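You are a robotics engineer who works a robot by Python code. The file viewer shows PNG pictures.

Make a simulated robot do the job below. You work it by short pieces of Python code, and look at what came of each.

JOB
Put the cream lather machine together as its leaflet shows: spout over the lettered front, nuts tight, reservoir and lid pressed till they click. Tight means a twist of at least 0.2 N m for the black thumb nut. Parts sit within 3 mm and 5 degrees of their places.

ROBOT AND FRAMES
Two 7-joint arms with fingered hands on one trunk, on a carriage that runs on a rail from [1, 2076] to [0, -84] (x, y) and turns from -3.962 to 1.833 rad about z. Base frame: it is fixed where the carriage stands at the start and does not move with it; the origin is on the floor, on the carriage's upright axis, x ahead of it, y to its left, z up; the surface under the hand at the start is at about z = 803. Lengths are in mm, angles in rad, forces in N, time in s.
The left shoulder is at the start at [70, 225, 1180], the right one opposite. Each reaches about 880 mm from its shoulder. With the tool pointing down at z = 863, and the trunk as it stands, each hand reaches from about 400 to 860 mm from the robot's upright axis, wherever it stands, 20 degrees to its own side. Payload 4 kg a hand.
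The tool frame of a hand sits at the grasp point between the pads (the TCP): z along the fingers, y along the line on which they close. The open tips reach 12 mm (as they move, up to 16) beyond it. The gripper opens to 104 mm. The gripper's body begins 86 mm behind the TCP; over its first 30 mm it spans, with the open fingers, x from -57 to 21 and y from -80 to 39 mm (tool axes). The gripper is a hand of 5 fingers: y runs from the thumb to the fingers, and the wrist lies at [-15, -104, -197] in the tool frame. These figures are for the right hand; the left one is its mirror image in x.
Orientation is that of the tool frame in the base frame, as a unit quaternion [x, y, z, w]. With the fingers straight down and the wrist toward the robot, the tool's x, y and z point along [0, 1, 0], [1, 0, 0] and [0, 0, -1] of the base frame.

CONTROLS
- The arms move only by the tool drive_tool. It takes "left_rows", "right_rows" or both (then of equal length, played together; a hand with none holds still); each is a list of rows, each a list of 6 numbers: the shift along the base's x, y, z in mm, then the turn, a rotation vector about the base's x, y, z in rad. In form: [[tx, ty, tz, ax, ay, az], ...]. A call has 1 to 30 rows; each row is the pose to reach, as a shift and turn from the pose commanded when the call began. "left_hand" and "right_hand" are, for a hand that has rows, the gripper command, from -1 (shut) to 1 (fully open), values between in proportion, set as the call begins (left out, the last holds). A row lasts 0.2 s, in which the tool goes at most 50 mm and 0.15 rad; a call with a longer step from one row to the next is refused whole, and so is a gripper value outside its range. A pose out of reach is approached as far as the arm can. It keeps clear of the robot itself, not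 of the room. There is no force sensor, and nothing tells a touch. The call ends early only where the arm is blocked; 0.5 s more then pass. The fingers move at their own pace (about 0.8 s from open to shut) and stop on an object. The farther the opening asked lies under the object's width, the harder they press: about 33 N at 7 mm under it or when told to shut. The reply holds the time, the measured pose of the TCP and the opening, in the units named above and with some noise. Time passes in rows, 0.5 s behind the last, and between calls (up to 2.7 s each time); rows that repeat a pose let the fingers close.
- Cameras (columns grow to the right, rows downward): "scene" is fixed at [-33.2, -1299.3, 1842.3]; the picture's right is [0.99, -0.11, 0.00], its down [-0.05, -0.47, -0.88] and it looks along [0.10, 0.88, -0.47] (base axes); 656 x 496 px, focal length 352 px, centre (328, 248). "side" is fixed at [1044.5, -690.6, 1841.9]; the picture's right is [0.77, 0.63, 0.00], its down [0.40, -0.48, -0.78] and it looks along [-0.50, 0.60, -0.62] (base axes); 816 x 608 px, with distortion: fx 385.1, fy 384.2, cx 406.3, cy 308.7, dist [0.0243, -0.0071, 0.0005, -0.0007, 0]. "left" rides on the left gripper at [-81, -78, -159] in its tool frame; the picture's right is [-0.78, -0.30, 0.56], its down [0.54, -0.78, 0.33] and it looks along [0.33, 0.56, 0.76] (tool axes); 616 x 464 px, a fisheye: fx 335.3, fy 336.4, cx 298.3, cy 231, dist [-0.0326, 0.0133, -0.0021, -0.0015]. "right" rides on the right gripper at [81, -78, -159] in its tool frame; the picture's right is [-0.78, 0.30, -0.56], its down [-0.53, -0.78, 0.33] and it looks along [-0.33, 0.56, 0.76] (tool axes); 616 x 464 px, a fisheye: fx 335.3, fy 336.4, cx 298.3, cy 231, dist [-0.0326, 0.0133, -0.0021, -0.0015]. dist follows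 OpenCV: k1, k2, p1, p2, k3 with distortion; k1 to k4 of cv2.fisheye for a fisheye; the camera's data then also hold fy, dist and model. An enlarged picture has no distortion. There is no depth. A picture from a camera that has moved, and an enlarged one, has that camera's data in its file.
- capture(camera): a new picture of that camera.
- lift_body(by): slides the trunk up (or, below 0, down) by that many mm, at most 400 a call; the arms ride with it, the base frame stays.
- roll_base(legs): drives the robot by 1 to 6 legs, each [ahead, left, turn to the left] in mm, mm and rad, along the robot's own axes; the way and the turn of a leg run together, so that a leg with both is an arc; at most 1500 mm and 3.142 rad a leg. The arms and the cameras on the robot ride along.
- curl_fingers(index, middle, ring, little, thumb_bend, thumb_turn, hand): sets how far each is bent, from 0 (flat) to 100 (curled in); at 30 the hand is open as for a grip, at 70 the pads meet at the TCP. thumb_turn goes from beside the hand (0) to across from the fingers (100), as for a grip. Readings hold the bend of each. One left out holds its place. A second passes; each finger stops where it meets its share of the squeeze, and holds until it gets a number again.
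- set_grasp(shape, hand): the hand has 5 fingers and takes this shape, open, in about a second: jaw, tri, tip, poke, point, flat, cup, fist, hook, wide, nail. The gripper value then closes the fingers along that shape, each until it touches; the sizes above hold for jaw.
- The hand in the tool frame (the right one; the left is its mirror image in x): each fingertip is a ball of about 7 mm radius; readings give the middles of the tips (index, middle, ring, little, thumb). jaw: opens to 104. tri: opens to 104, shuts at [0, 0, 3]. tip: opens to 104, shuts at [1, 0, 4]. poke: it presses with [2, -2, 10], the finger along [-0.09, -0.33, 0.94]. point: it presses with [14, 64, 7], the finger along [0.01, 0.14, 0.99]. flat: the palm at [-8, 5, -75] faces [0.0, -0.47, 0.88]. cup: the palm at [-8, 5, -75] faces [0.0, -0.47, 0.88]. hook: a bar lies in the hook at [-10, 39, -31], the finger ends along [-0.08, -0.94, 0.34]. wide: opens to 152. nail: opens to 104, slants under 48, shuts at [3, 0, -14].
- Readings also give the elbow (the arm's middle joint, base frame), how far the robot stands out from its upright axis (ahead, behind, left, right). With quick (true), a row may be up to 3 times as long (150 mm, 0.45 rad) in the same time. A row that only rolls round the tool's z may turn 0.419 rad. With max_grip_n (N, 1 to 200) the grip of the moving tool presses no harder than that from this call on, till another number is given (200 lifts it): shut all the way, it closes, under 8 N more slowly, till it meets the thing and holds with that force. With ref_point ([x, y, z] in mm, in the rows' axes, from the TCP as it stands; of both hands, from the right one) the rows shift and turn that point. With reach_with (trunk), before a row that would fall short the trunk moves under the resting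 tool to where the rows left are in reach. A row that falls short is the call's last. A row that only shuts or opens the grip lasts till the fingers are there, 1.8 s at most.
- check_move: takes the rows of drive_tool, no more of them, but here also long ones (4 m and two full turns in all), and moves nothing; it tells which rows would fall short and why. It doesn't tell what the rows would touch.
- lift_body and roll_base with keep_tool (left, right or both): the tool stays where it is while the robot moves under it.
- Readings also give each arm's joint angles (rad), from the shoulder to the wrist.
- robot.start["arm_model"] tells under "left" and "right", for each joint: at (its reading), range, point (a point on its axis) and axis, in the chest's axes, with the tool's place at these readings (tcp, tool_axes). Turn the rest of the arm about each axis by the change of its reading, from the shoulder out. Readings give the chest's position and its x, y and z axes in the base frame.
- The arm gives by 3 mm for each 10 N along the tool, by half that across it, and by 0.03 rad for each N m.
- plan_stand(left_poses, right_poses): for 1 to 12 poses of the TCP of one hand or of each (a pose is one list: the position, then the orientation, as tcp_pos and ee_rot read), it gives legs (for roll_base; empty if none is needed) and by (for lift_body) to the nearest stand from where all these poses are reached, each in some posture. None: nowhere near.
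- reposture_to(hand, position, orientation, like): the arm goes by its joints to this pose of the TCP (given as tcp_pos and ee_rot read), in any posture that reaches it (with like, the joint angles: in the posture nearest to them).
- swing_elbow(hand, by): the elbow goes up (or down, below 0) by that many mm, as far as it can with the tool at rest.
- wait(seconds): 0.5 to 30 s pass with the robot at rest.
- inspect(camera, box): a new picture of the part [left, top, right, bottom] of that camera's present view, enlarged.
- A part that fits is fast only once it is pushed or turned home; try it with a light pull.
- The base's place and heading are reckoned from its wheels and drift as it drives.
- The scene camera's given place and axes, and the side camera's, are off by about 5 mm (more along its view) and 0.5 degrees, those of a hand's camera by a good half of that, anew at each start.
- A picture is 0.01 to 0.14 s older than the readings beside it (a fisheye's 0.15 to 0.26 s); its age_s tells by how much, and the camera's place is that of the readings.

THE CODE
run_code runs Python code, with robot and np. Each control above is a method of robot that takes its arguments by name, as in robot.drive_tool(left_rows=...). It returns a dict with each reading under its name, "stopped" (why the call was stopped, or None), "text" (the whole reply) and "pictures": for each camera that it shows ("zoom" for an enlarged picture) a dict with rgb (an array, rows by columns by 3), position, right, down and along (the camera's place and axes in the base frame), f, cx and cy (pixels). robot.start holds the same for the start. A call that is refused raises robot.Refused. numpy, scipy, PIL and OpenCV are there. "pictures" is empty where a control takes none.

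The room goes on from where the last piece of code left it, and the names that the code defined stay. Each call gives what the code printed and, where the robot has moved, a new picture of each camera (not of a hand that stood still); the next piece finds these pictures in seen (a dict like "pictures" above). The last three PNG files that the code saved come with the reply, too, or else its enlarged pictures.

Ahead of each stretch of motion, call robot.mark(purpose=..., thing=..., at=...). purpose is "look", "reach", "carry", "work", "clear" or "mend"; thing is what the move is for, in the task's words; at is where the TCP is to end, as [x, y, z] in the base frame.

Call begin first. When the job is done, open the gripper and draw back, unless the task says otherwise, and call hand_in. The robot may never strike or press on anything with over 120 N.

Request:
begin()

```text
The code runs in /workdir/runs/start0.
t: 0.0
left_tcp_pos: [604.1, 102.4, 1109.0]
left_ee_rot: [0.707, 0.707, 0.0, -0.002]
left_opening: 103.7
left_shape: jaw
left_bend: [30.0, 30.0, 30.0, 30.0, 30.0, 97.0]
left_fingertips: [[-6.4, 57.8, 3.2], [11.5, 59.2, 3.9], [28.0, 60.1, 0.2], [42.3, 57.4, -19.3], [0.5, -58.7, 2.7]]
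left_joint angles: [1.504, 0.522, -1.096, 1.723, 0.981, -1.714, 1.011]
left_elbow: [373.8, 379.2, 1169.3]
right_tcp_pos: [504.6, -367.9, 1153.7]
right_ee_rot: [0.707, 0.707, 0.001, -0.001]
right_opening: 103.5
right_shape: jaw
right_bend: [30.0, 30.0, 30.0, 30.0, 30.0, 97.0]
right_fingertips: [[6.2, 58.7, 3.2], [-11.0, 59.4, 4.5], [-28.4, 59.4, -0.3], [-42.7, 56.9, -19.2], [0.3, -58.8, 0.9]]
right_joint angles: [1.246, 1.199, -0.6, 1.948, -1.845, 1.712, -2.573]
right_elbow: [203.0, -536.8, 1150.7]
trunk travel left (down, up): [-675.0, 265.0]
robot x, y, heading: [-3.2, 1.6, -0.005]
stands out: [680.0, 228.0, 2296.0, 615.0]
chest position: [0.4, 0.5, 1180.5]
chest axes: [[1.0, 0.0, 0.0], [0.0, 1.0, 0.0], [0.0, 0.0, 1.0]]
at 0 s; pictures: scene, right, left, side
```

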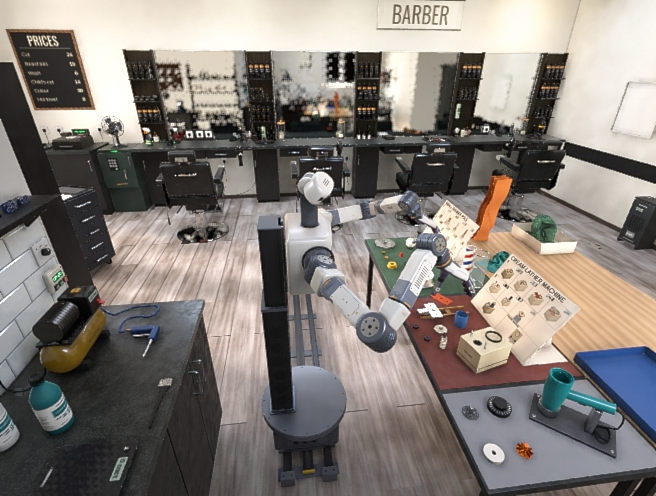

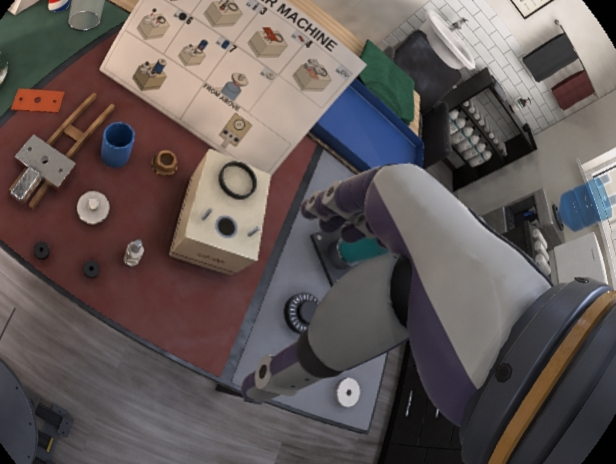

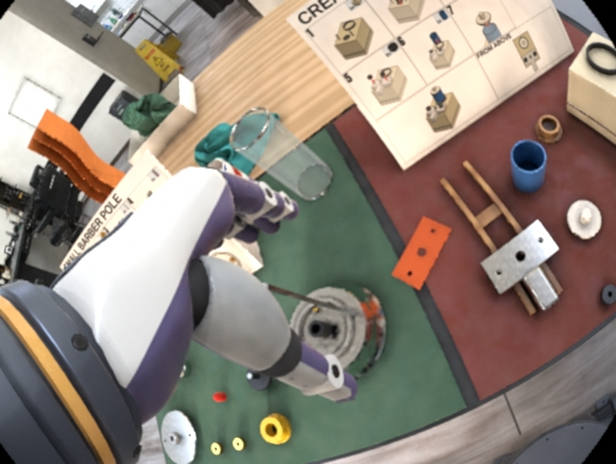

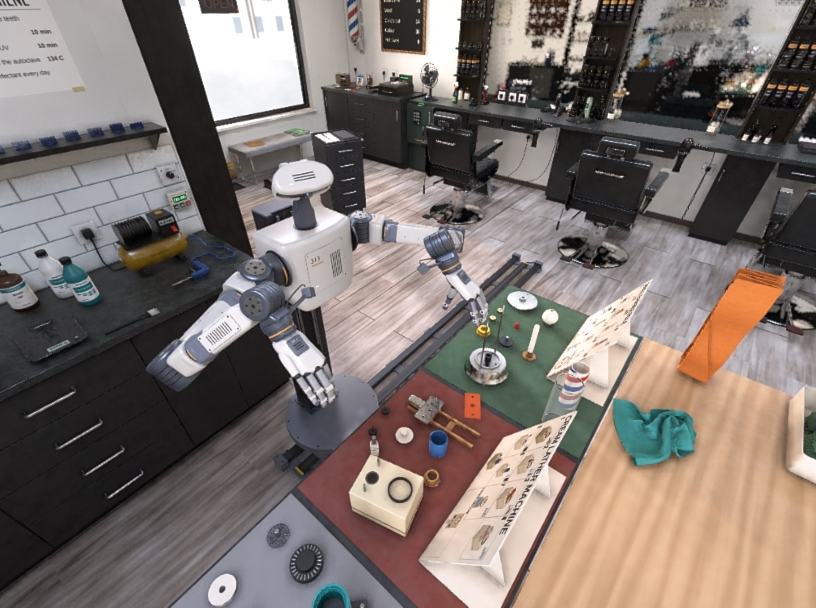

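```python
from PIL import Image
import cv2
print(robot.start.keys())
print(robot.start['arm_model'])
for k,v in robot.start['pictures'].items():
    print(k,{a:b for a,b in v.items() if a!='rgb'})
r=robot.inspect(camera='right',box=[90,0,370,190]); Image.fromarray(r['pictures']['zoom']['rgb']).save('a.png')
print({a:b for a,b in r['pictures']['zoom'].items() if a!='rgb'}, r['pictures']['zoom']['rgb'].shape)
r=robot.inspect(camera='scene',box=[460,245,590,375]); Image.fromarray(r['pictures']['zoom']['rgb']).save('b.png')
r=robot.inspect(camera='left',box=[280,0,590,180]); Image.fromarray(r['pictures']['zoom']['rgb']).save('c.png')
```

```text
dict_keys(['stopped', 'text', 't', 'left_tcp_pos', 'left_ee_rot', 'left_opening', 'left_shape', 'left_bend', 'left_fingertips', 'left_joint angles', 'left_elbow', 'right_tcp_pos', 'right_ee_rot', 'right_opening', 'right_shape', 'right_bend', 'right_fingertips', 'right_joint angles', 'right_elbow', 'trunk travel left (down, up)', 'robot x, y, heading', 'stands out', 'chest position', 'chest axes', 'pictures', 'arm_model'])
{'left': {'at': [1.5043, 0.52098, -1.09676, 1.72299, 0.98, -1.71322, 1.01124], 'range': [[-1.15192, 2.96706], [-0.40143, 2.56563], [-2.56563, 2.56563], [0.03491, 2.51327], [-2.86234, 2.86234], [-2.00713, 2.00713], [-3.00197, 3.00197]], 'point': [[70.0, 155.0, 0.0], [70.0, 225.0, 0.0], [158.2, 275.8, -5.9], [373.7, 378.8, -11.1], [426.5, 300.4, 33.1], [499.5, 118.0, 126.6], [532.6, 118.0, 82.7]], 'axis': [[0.0, -1.0, 0.0], [0.0664, 0.0, 0.9978], [-0.8654, -0.4977, 0.0576], [0.1676, -0.3958, -0.9029], [-0.3355, 0.8383, -0.4298], [-0.6766, -0.5319, -0.5093], [-0.6013, -0.0002, 0.799]], 'slides': [False, False, False, False, False, False, False], 'tcp': [603.9, 103.0, -70.7], 'tool_axes': [[-0.0011, 1.0, -0.0005], [1.0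, 0.0011, -0.0006], [-0.0006, -0.0005, -1.0]]}, 'right': {'at': [1.24599, 1.19834, -0.60022, 1.94691, -1.84446, 1.7113, -2.57279], 'range': [[-1.15192, 2.96706], [-0.40143, 2.56563], [-2.56563, 2.56563], [0.03491, 2.51327], [-2.86234, 2.86234], [-2.00713, 2.00713], [-3.00197, 3.00197]], 'point': [[70.0, -155.0, 0.0], [70.0, -225.0, 0.0], [105.2, -320.0, -11.8], [202.5, -537.6, -27.2], [274.1, -498.8, 38.0], [400.7, -382.7, 171.6], [433.8, -382.7, 127.7]], 'axis': [[0.0, -1.0, 0.0], [-0.3191, 0.0, -0.9477], [0.3449, -0.9314, -0.1162], [-0.5482, -0.3003, 0.7806], [0.5819, 0.5333, 0.6139], [-0.4302, 0.8425, -0.3242], [0.6018, 0.0, -0.7986]], 'slides': [False, False, False, False, False, False, False], 'tcp': [505.2, -367.7, -25.6], 'tool_axes': [[0.0, 1.0, 0.0], [1.0, 0.0, 0.0], [0.0, 0.0, -1.0]]}}
scene {'position': array([  -33.2, -1299.3,  1842.3]), 'right': array([ 0.9935, -0.1139,  0.    ]), 'down': array([-0.0536, -0.4682, -0.882 ]), 'along': array([ 0.1004,  0.8763, -0.4712]), 'f': 352.0, 'cx': 328.0, 'cy': 248.0, 'age_s': 0.098}
right {'position': array([ 426.8, -288.1, 1313.8]), 'right': array([ 0.2945, -0.778 ,  0.555 ]), 'down': array([-0.7772, -0.5329, -0.3346]), 'along': array([ 0.556 , -0.3328, -0.7616]), 'f': 335.3, 'cx': 298.3, 'cy': 231.0, 'fy': 336.4, 'dist': array([-0.0326,  0.0133, -0.0021, -0.0015]), 'model': 'fisheye', 'age_s': 0.209}
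left {'position': array([ 526. ,   21.4, 1268.9]), 'right': array([-0.2964, -0.777 , -0.5553]), 'down': array([-0.7782,  0.5336, -0.3312]), 'along': array([ 0.5537,  0.334 , -0.7628]), 'f': 335.3, 'cx': 298.3, 'cy': 231.0, 'fy': 336.4, 'dist': array([-0.0326,  0.0133, -0.0021, -0.0015]), 'model': 'fisheye', 'age_s': 0.227}
side {'position': array([1044.5, -690.6, 1841.9]), 'right': array([0.7727, 0.6348, 0.    ]), 'down': array([ 0.3961, -0.4822, -0.7814]), 'along': array([-0.496 ,  0.6038, -0.6241]), 'f': 385.1, 'cx': 406.3, 'cy': 308.7, 'fy': 384.2, 'dist': array([ 0.0243, -0.0071,  0.0005, -0.0007,  0.    ]), 'model': 'radial', 'age_s': 0.092}
{'position': array([ 426.8, -288.1, 1313.8]), 'right': array([ 0.2945, -0.778 ,  0.555 ]), 'down': array([-0.7772, -0.5329, -0.3346]), 'along': array([ 0.556 , -0.3328, -0.7616]), 'f': 515.3, 'cx': 478.8, 'cy': 604.8, 'age_s': 0.209} (616, 616, 3)
at 0 s; pictures: a.png, b.png, c.png
```

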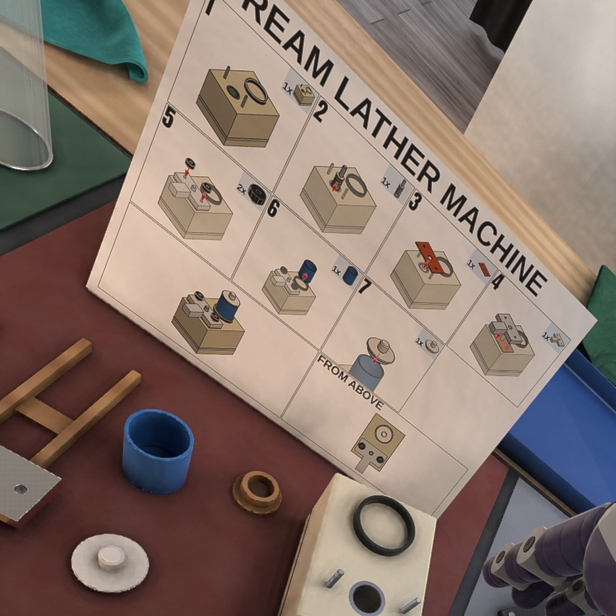

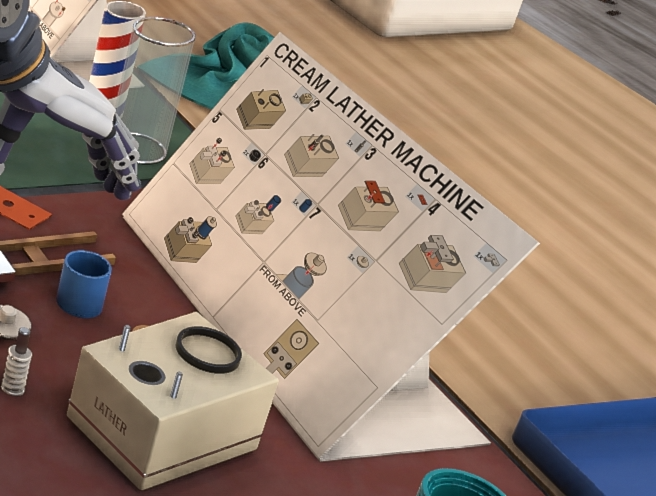

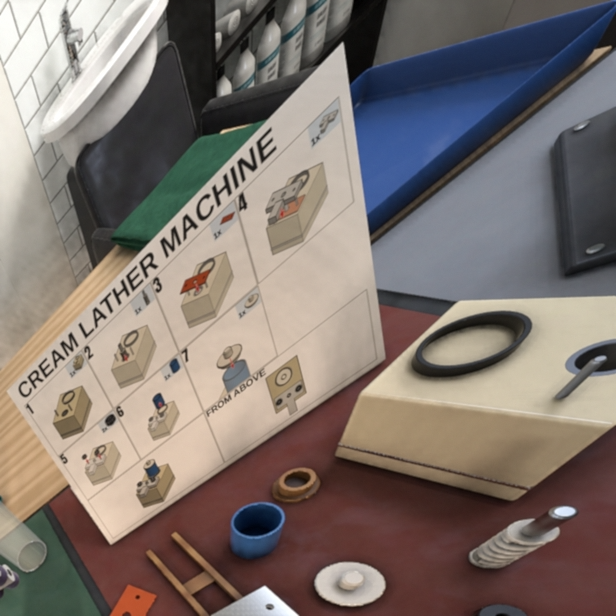

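```python
def Z(cam,box):
    r=robot.inspect(camera=cam,box=[int(b) for b in box]); return r['pictures']['zoom']
def tile(ims,name,n=None):
    n=n or len(ims)
    h=max(i.shape[0] for i in ims); w=max(i.shape[1] for i in ims)
    rows=(len(ims)+n-1)//n
    T=np.zeros((rows*h,n*w,3),np.uint8)
    for k,i in enumerate(ims):
        T[(k//n)*h:(k//n)*h+i.shape[0],(k%n)*w:(k%n)*w+i.shape[1]]=i
    Image.fromarray(T).save(name)
tile([Z('right',b)['rgb'] for b in ([125,0,195,55],[195,0,265,45],[235,10,305,70],[285,45,355,105])],'a.png',2)
tile([Z('right',b)['rgb'] for b in ([125,5,195,65],[165,25,235,85],[200,60,280,150],[120,50,180,105])],'b.png',2)
tile([Z('scene',b)['rgb'] for b in ([492,258,528,288],[520,272,566,310],[485,270,530,305],[500,290,540,325])],'c.png',2)
```

```text
at 0 s; pictures: a.png, b.png, c.png
```

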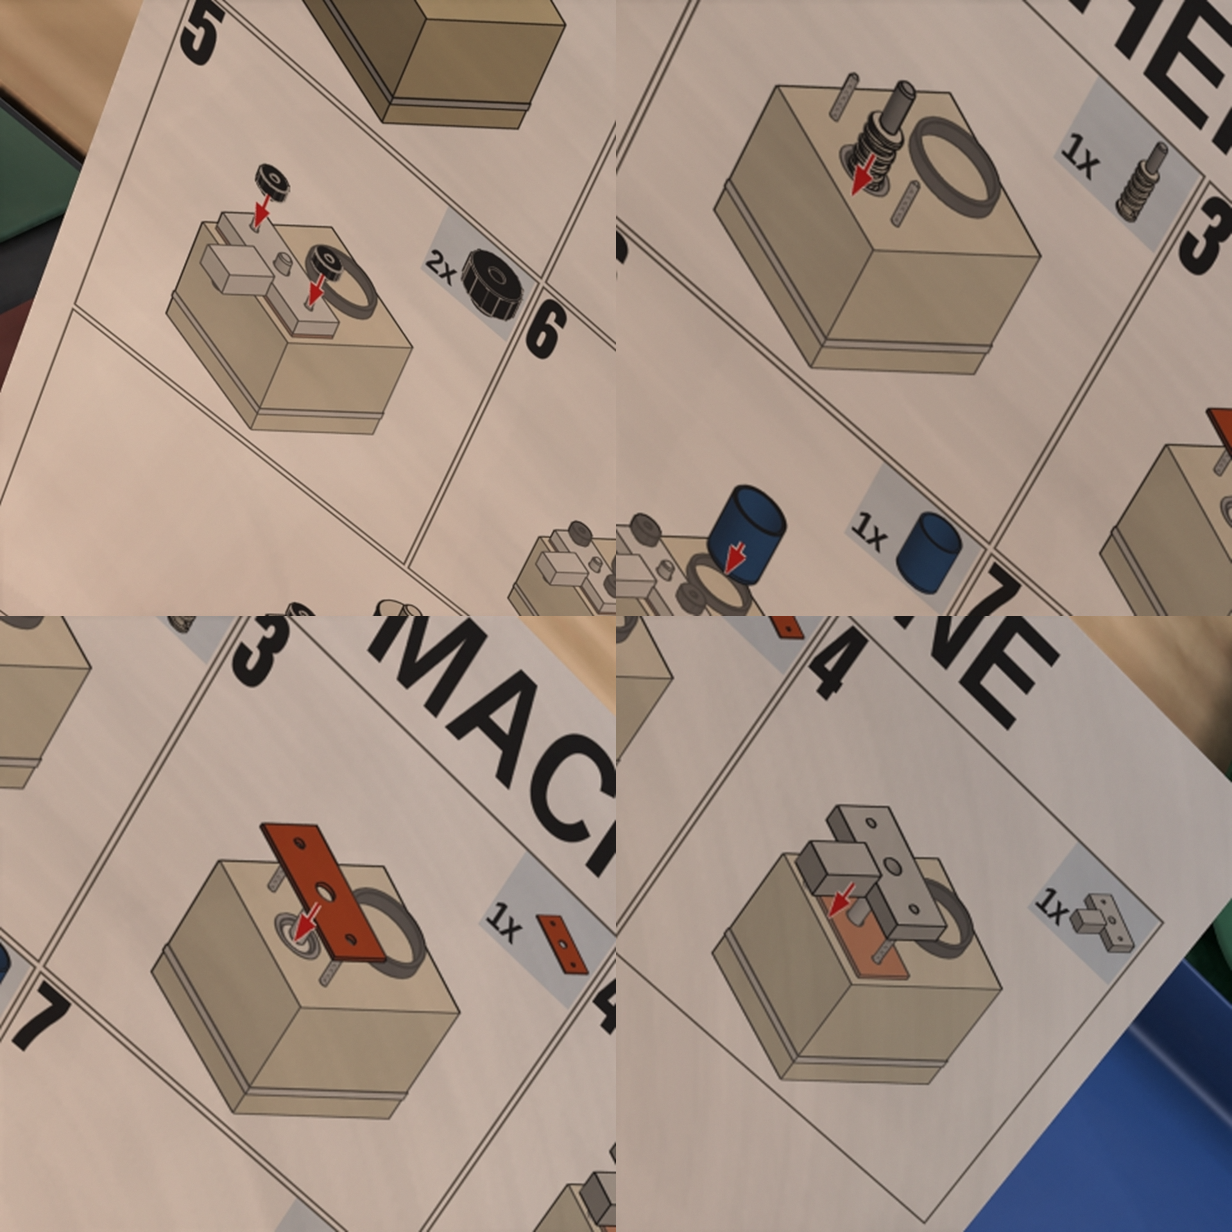

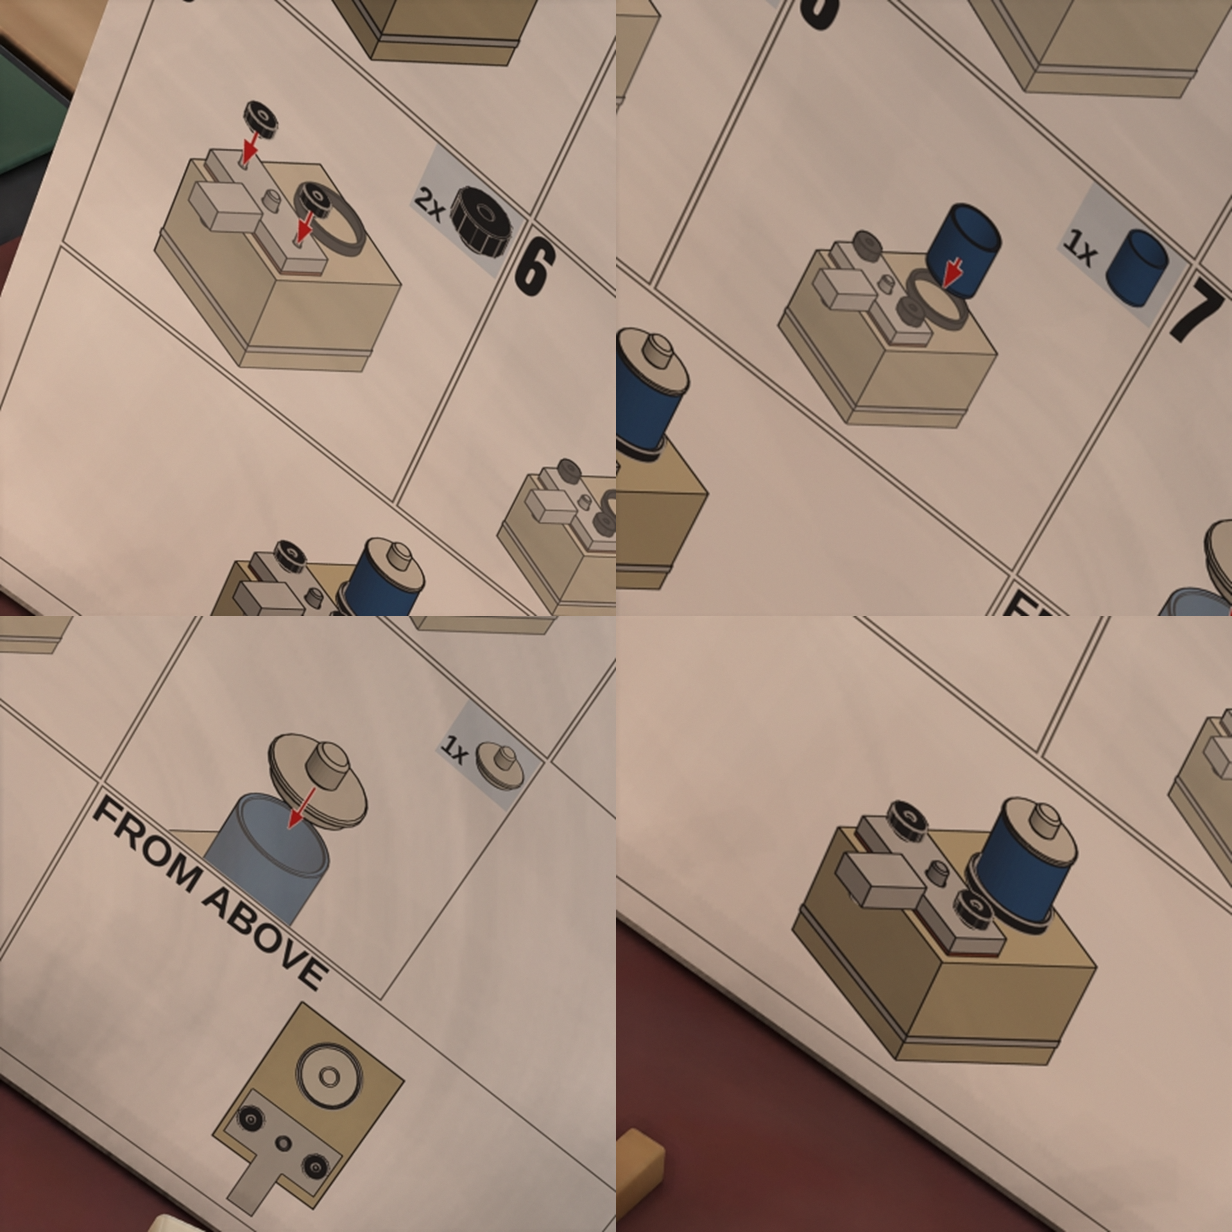

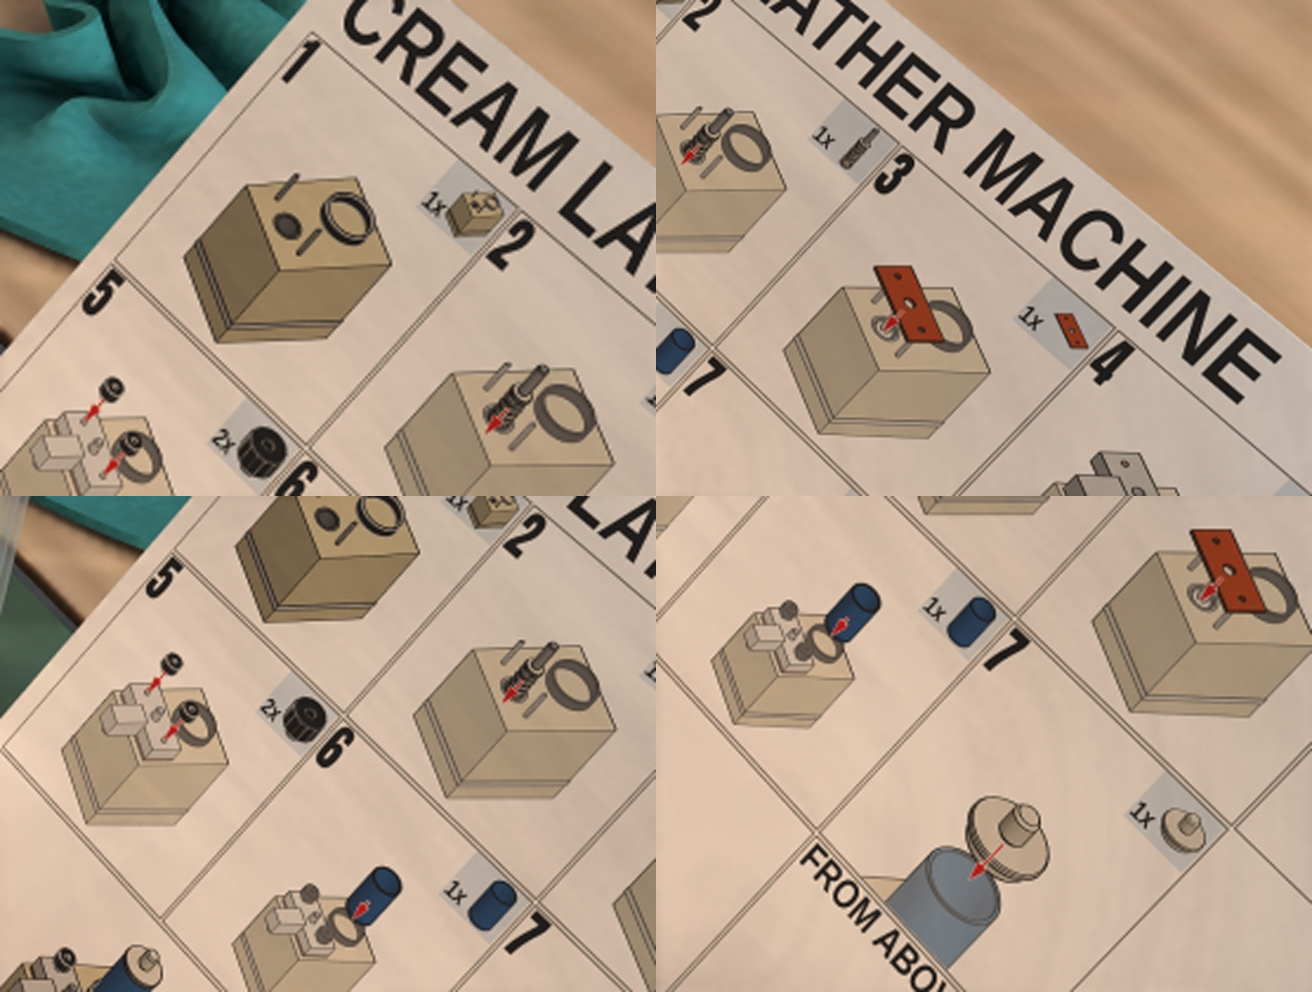

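```python
zr=[Z('right',b) for b in ([0,70,130,215],[20,170,160,300],[150,140,290,280],[80,100,200,220])]
tile([z['rgb'] for z in zr],'a.png',2)
zs=[Z('side',b) for b in ([340,445,450,540],[360,385,460,460],[400,385,500,465],[350,380,500,540])]
tile([z['rgb'] for z in zs],'b.png',2)
zl=[Z('left',b) for b in ([380,200,470,300],[430,150,580,320],[490,100,616,250],[520,200,616,320])]
tile([z['rgb'] for z in zl],'c.png',2)
```

```text
at 0 s; pictures: a.png, b.png, c.png
```

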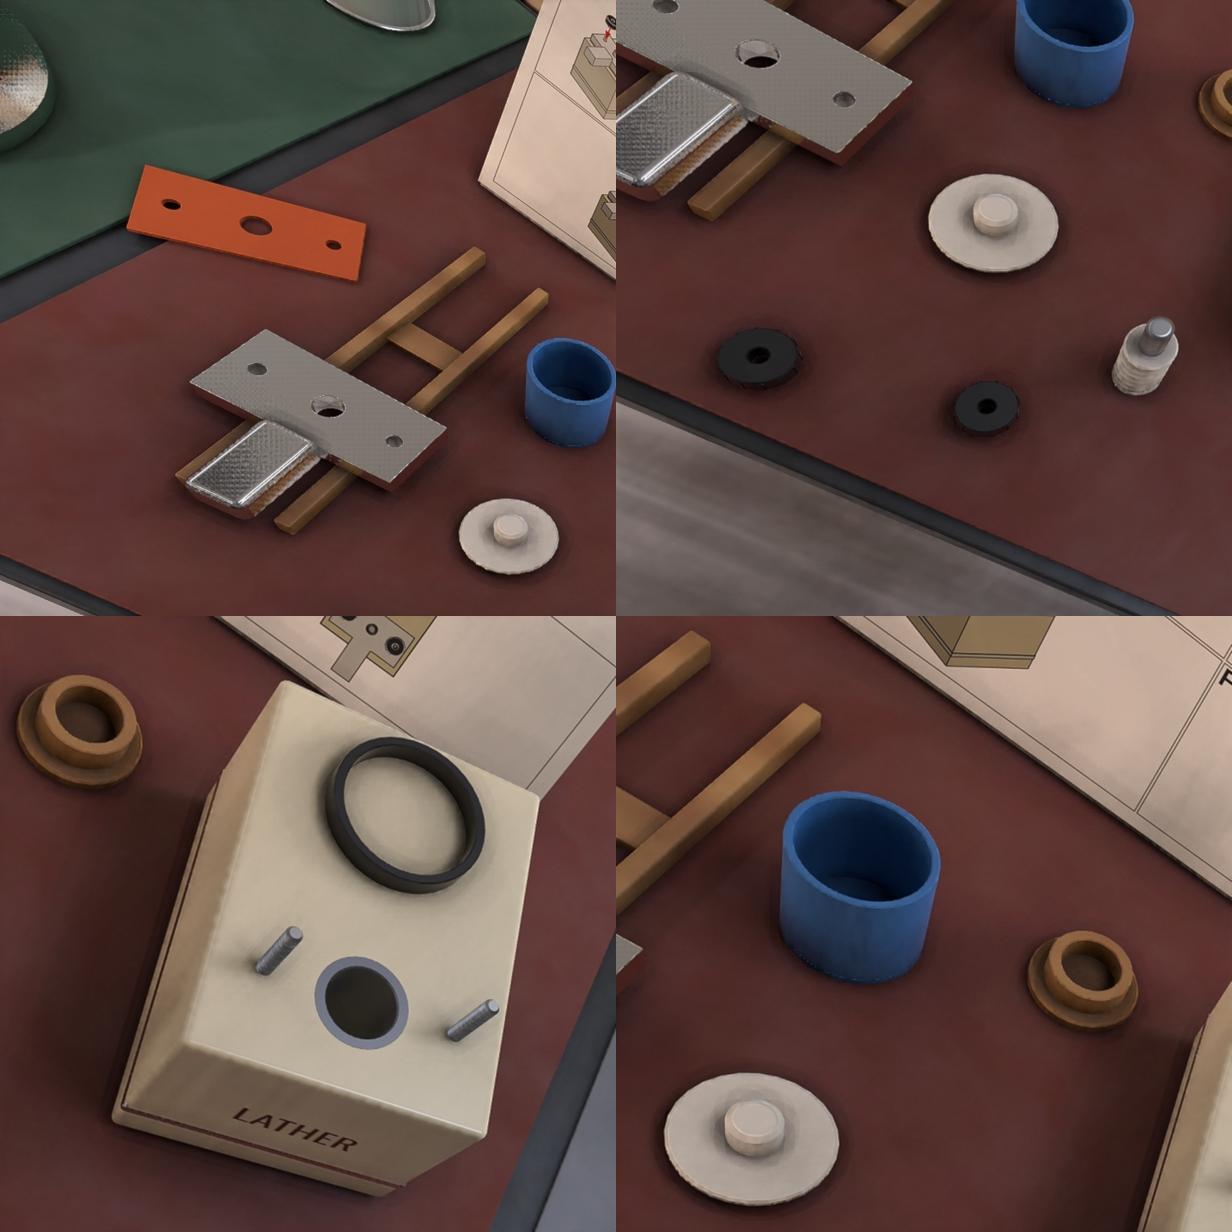

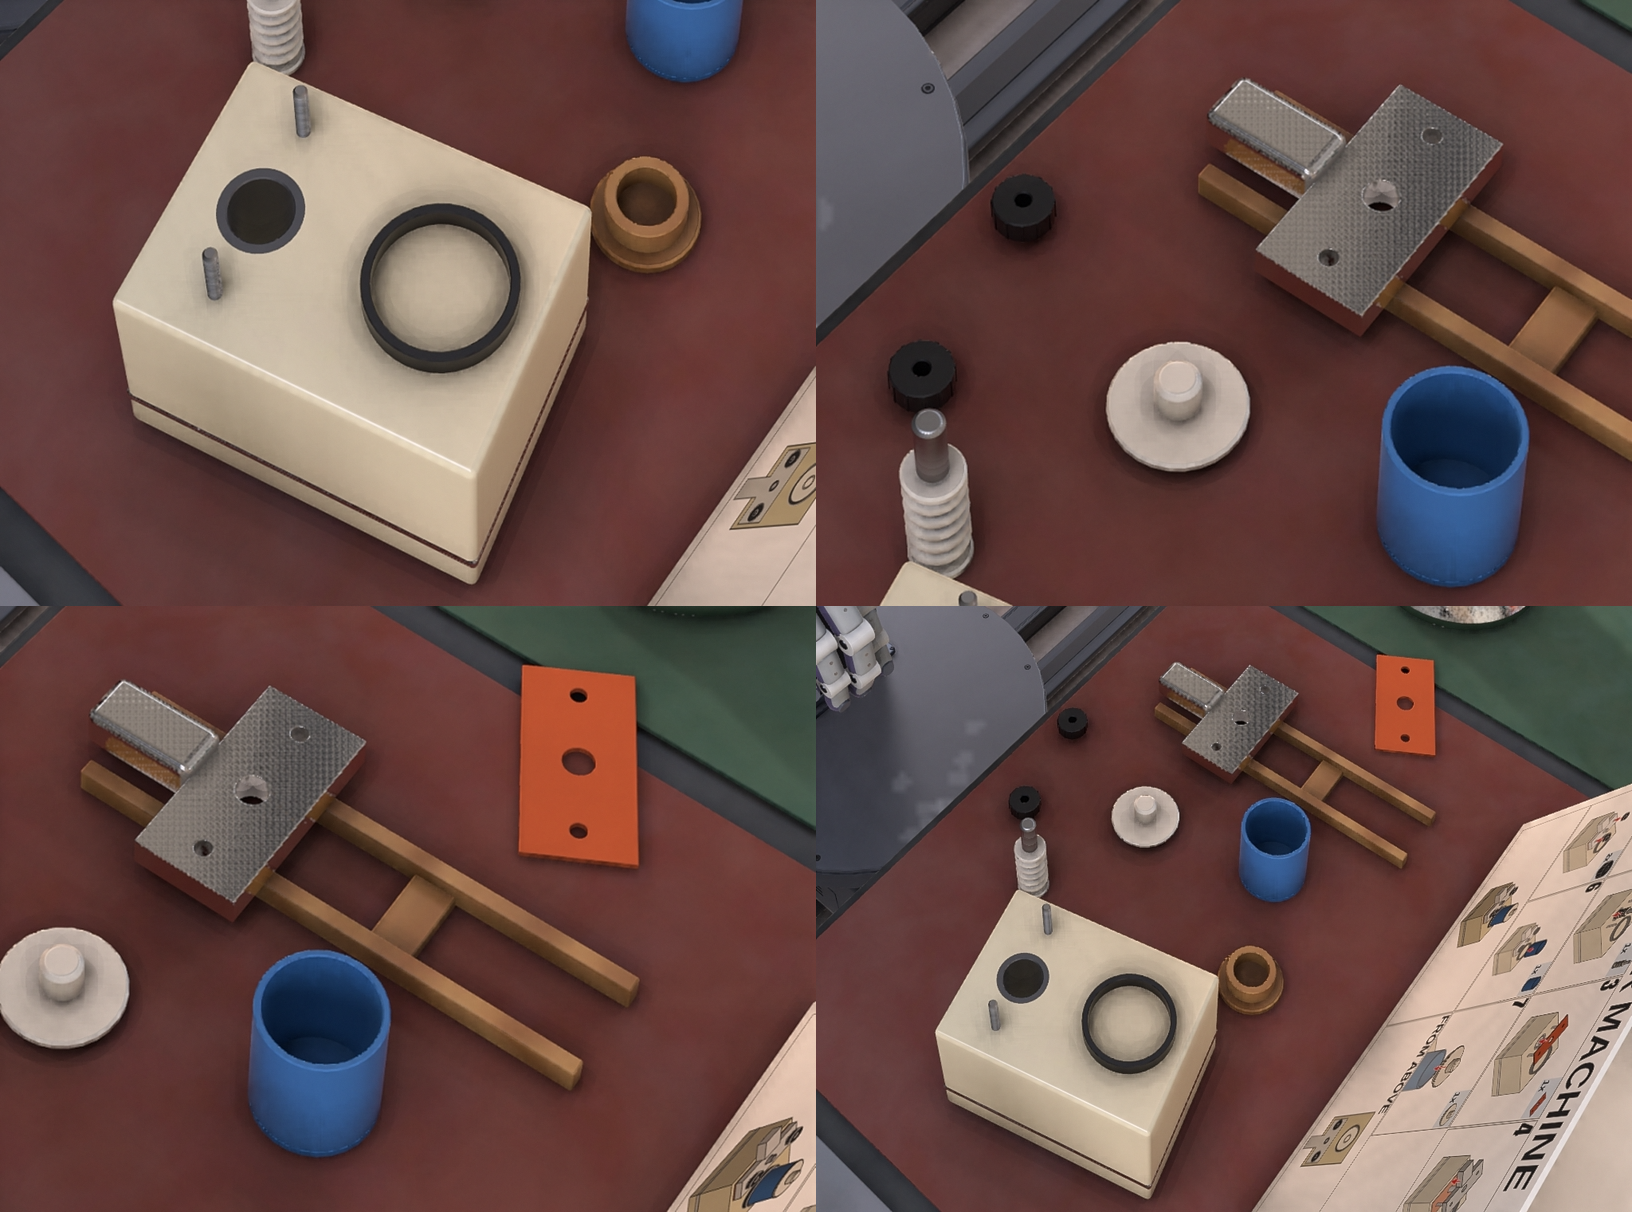

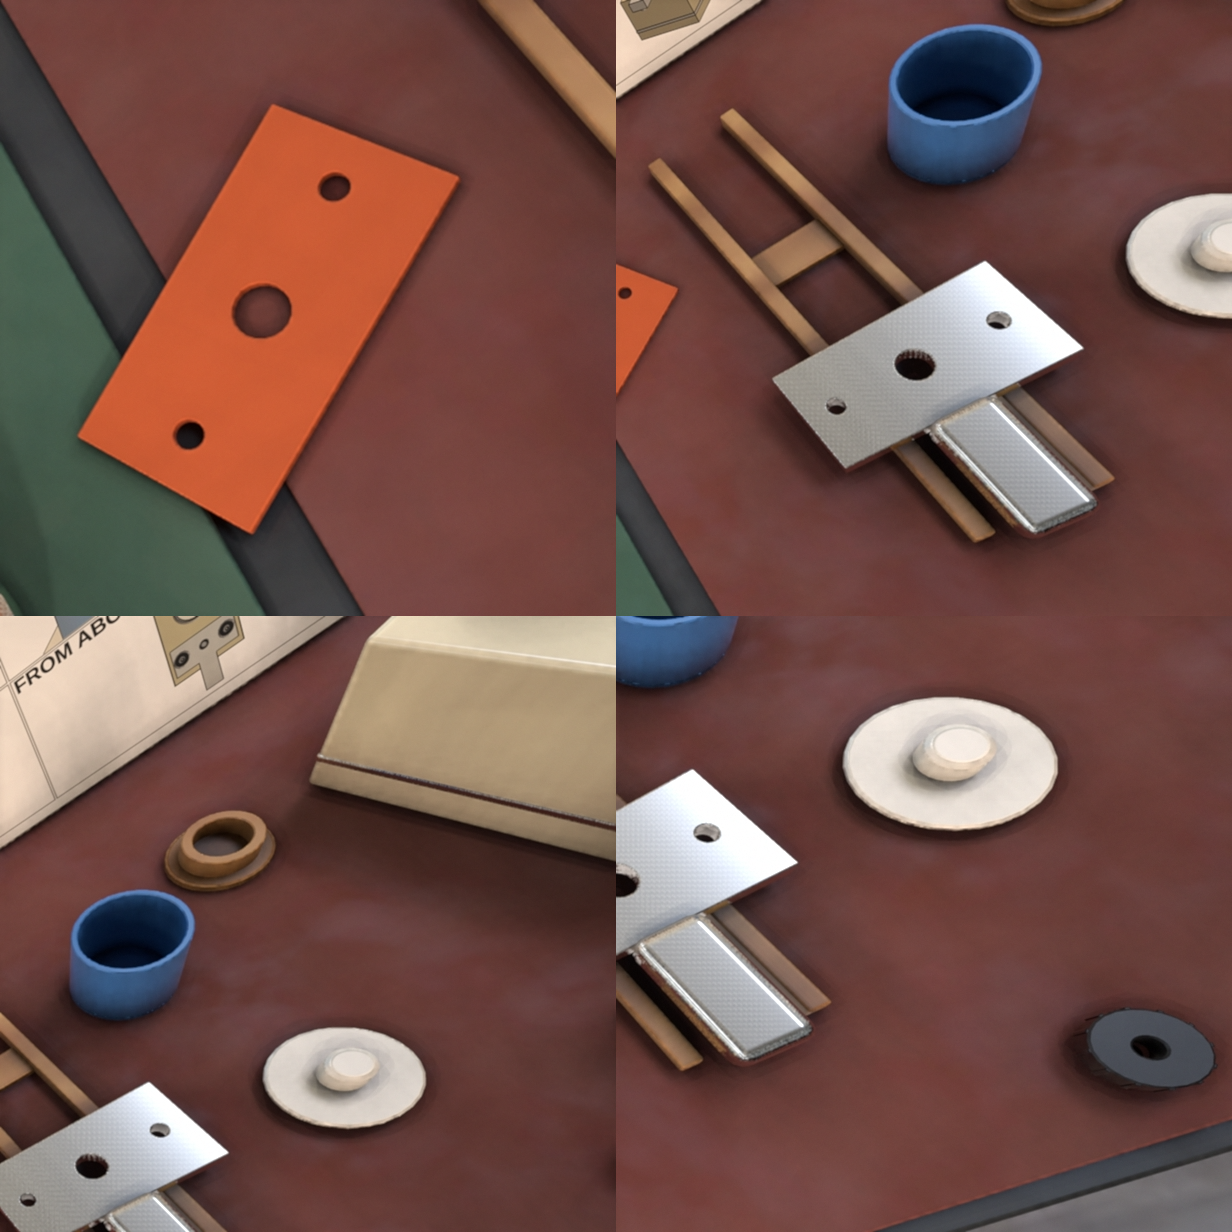

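```python
def ray(z,u,v):
    x=(u-z['cx'])/z['f']; y=(v-z['cy'])/z.get('fy',z['f'])
    if z.get('model')=='fisheye':
        K=np.array([[z['f'],0,z['cx']],[0,z['fy'],z['cy']],[0,0,1.]])
        x,y=cv2.fisheye.undistortPoints(np.array([[[u,v]]],float),K,np.array(z['dist'],float))[0,0]
    elif z.get('model')=='radial':
        K=np.array([[z['f'],0,z['cx']],[0,z['fy'],z['cy']],[0,0,1.]])
        x,y=cv2.undistortPoints(np.array([[[u,v]]],float),K,np.array(z['dist'],float))[0,0]
    d=x*z['right']+y*z['down']+z['along']; return np.array(z['position'],float),d/np.linalg.norm(d)
def onz(z,u,v,h):
    o,d=ray(z,u,v); return o+d*(h-o[2])/d[2]
def tri(obs):
    A=np.zeros((3,3));b=np.zeros(3);rs=[ray(*o) for o in obs]
    for o,d in rs:
        P=np.eye(3)-np.outer(d,d);A+=P;b+=P@o
    p=np.linalg.solve(A,b)
    return p,[round(float(np.linalg.norm(np.cross(p-o,d))),1) for o,d in rs]
def proj(z,p):
    q=np.array(p,float)-z['position'];c=np.array([q@z['right'],q@z['down'],q@z['along']])
    if z.get('model')=='fisheye':
        K=np.array([[z['f'],0,z['cx']],[0,z['fy'],z['cy']],[0,0,1.]])
        return cv2.fisheye.projectPoints(c.reshape(1,1,3),np.zeros(3),np.zeros(3),K,np.array(z['dist'],float))[0][0,0]
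    if z.get('model')=='radial':
        K=np.array([[z['f'],0,z['cx']],[0,z['fy'],z['cy']],[0,0,1.]])
        return cv2.projectPoints(c.reshape(1,1,3),np.zeros(3),np.zeros(3),K,np.array(z['dist'],float))[0][0,0]
    return np.array([z['cx']+z['f']*c[0]/c[2],z['cy']+z['f']*c[1]/c[2]])
np.set_printoptions(precision=1,suppress=True,linewidth=150)
print([z['rgb'].shape for z in zs],[z['f'] for z in zr+zs+zl])
P={
'gas_c':[(zr[0],256,225),(zs[2],578,762-606),(zl[0],262,310)],
'gas_h1':[(zr[0],171,204),(zs[2],578,695-606),(zl[0],189,435)],
'gas_h2':[(zr[0],334,244),(zs[2],578,831-606),(zl[0],334,187)],
'gas_k1':[(zr[0],145,165),(zs[2],636,676-606),(zl[0],79,436)],
'gas_k2':[(zr[0],127,229),(zs[2],523,665-606),(zl[0],251,533)],
'gas_k3':[(zr[0],358,279),(zs[2],519,852-606),(zl[0],459,177)],
'gas_k4':[(zr[0],366,223),(zs[2],638,864-606),(zl[0],273,104)],
'pl_c':[(zr[0],329,405),(zs[1],1379-816,195),(zl[1],914-616,364)],
'pl_h1':[(zr[0],257,368),(zs[1],1432-816,135),(zl[1],836-616,405)],
'pl_h2':[(zr[0],394,441),(zs[1],1328-816,257),(zl[1],999-616,320)],
'pl_k1':[(zr[0],265,329),(zs[1],1503-816,144),(zl[1],773-616,379)],
'pl_k2':[(zr[0],190,381),(zs[1],1399-816,85),(zl[1],846-616,468)],
'pl_k3':[(zr[0],390,483),(zs[1],1256-816,250),(zl[1],1083-616,348)],
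'pl_k4':[(zr[0],447,427),(zs[1],1364-816,316),(zl[1],985-616,261)],
'nutA':[(zr[1],758-616,355),(zs[1],1024-816,200),(zl[3],1150-616,1047-616)],
'nutB':[(zr[1],987-616,406),(zs[1],922-816,368)],
'lidtop':[(zr[1],996-616,208),(zs[1],1179-816,378),(zl[3],961-616,744-616)],
'augtop':[(zr[1],1160-616,327),(zs[1],929-816,423)],
'cuptop':[(zr[3],861-616,849-616),(zs[1],1455-816,430),(zl[1],965-616,74)],
'stud1top':[(zr[2],295,933-616),(zs[0],301,91)],
'stud2top':[(zr[2],492,1006-616),(zs[0],210,254)],
'stud1b':[(zr[2],263,967-616),(zs[0],304,132)],
'stud2b':[(zr[2],455,1034-616),(zs[0],214,294)],
'bore':[(zr[2],362,1002-616),(zs[0],261,210)],
'ring':[(zr[2],408,810-616),(zs[0],441,283)],
'b_k1':[(zr[2],188,1043-616),(zs[0],252,62)],
'b_k2':[(zr[2],485,1137-616),(zs[0],114,299)],
'b_k3':[(zr[2],540,795-616),(zs[0],473,474)],
'b_k4':[(zr[2],284,681-616),(zs[0],591,208)],
}
for k,o in P.items():
    p,e=tri(o); s=''
    if len(o)==3: s=str(tri([o[0],o[2]]))
    print(k,p,e,s)
```

```text
[(606, 816, 3), (606, 816, 3), (606, 816, 3), (606, 816, 3)] [662.6, 863.9, 1319.4, 1162.6, 2485.3, 3124.0, 2925.0, 1470.7, 1845.8, 788.8, 640.1, 844.3]
gas_c [708.3  55.8 806.5] [3.6, 3.0, 4.5] (array([701.1,  51.3, 819.4]), [1.0, 1.0])
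gas_h1 [689.3  86.6 806.4] [3.3, 2.9, 4.4] (array([682.7,  81.4, 819. ]), [1.0, 1.0])
gas_h2 [727.3  25.2 806.6] [3.5, 2.9, 4.6] (array([719.9,  21.6, 818.9]), [1.4, 1.4])
gas_k1 [703.3 111.7 805.8] [3.2, 3.1, 4.8] (array([695.8, 105.1, 819.2]), [0.8, 0.8])
gas_k2 [661.   85.6 805.4] [3.0, 3.1, 4.4] (array([655.2,  80.5, 817.5]), [0.7, 0.7])
gas_k3 [713.7   0.3 807.1] [3.6, 3.1, 5.0] (array([706.5,  -2.6, 819.3]), [1.7, 1.7])
gas_k4 [755.5  26.3 807. ] [3.4, 3.0, 4.9] (array([747.1,  22.4, 819.4]), [1.4, 1.4])
pl_c [617.4 -59.7 830.9] [3.1, 3.1, 4.0] (array([613.4, -60.7, 840.6]), [1.0, 1.0])
pl_h1 [616.  -23.6 830.8] [3.2, 3.5, 4.2] (array([611.6, -25.6, 841.2]), [0.6, 0.6])
pl_h2 [618.7 -95.4 830.4] [3.2, 3.7, 4.5] (array([614. , -96.1, 840.7]), [0.6, 0.6])
pl_k1 [639.8  -8.7 829.5] [3.3, 3.6, 4.6] (array([634.5, -11.3, 840.7]), [0.8, 0.8])
pl_k2 [590.6 -10.9 829.8] [3.2, 3.5, 4.3] (array([586.7, -13.1, 840.3]), [0.9, 0.9])
pl_k3 [ 594.8 -110.2  829.5] [2.7, 3.8, 4.5] (array([ 590.8, -110.7,  838.9]), [0.6, 0.6])
pl_k4 [ 644.6 -107.9  829.7] [3.1, 4.2, 5.3] (array([ 638.9, -108.6,  840.6]), [1.1, 1.1])
nutA [ 504.4 -144.   820.4] [3.0, 4.6, 4.8] (array([ 501.9, -143.8,  830.5]), [0.6, 0.6])
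nutB [ 526.8 -221.9  812.2] [0.4, 0.4] 
lidtop [ 608.1 -173.4  831.3] [3.0, 4.3, 5.1] (array([ 603.4, -172.8,  841.7]), [0.7, 0.7])
augtop [ 577.8 -266.9  879.7] [0.6, 0.6] 
cuptop [ 711.2 -144.5  864. ] [3.9, 4.1, 5.3] (array([ 703.4, -144.1,  875.3]), [0.5, 0.5])
stud1top [ 654.5 -327.1  929.9] [0.0, 0.0] 
stud2top [ 672.7 -397.6  930.2] [0.3, 0.3] 
stud1b [ 654.3 -327.   899.1] [0.2, 0.2] 
stud2b [ 672.6 -398.   900.3] [0.1, 0.1] 
bore [ 663.4 -362.3  899.7] [0.2, 0.2] 
ring [ 739.6 -342.2  908. ] [0.4, 0.4] 
b_k1 [ 616.4 -318.5  898.5] [0.6, 0.6] 
b_k2 [ 643.7 -424.2  899.6] [1.1, 1.1] 
b_k3 [ 791.1 -386.3  901.6] [0.2, 0.2] 
b_k4 [ 763.  -279.2  899.5] [0.0, 0.0]
at 0 s; pictures: none, as the robot has not moved
```

```python
np.set_printoptions(precision=4,suppress=True,linewidth=150)
for i in range(3):
    r=robot.capture(camera='right'); p=r['pictures']['right']
    print(p['position'],p['along'],p['right'],r.get('right_tcp_pos'),r.get('right_ee_rot'),r.get('t'))
print(r['text'])
np.set_printoptions(precision=1,suppress=True,linewidth=150)
zc=[Z('scene',b) for b in ([400,285,480,345],[445,315,525,375],[420,310,470,355],[460,240,600,380])]
tile([z['rgb'] for z in zc],'a.png',2)
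zh=[Z('side',[260,310,370,420]),Z('side',[410,230,520,340]),Z('scene',[395,225,490,310]),Z('side',[400,400,620,608])]
tile([z['rgb'] for z in zh],'b.png',2)
print([z['rgb'].shape for z in zc+zh])
```

```text
[ 426.8 -288.1 1313.8] [ 0.556  -0.3328 -0.7616] [ 0.2945 -0.778   0.555 ] None None None
[ 426.8 -288.1 1313.8] [ 0.556  -0.3328 -0.7616] [ 0.2945 -0.778   0.555 ] None None None
[ 426.8 -288.1 1313.8] [ 0.556  -0.3328 -0.7616] [ 0.2945 -0.778   0.555 ] None None None
taken
[(496, 656, 3), (496, 656, 3), (496, 656, 3), (496, 656, 3), (606, 816, 3), (606, 816, 3), (496, 656, 3), (606, 816, 3)]
at 0 s; pictures: a.png, b.png
```

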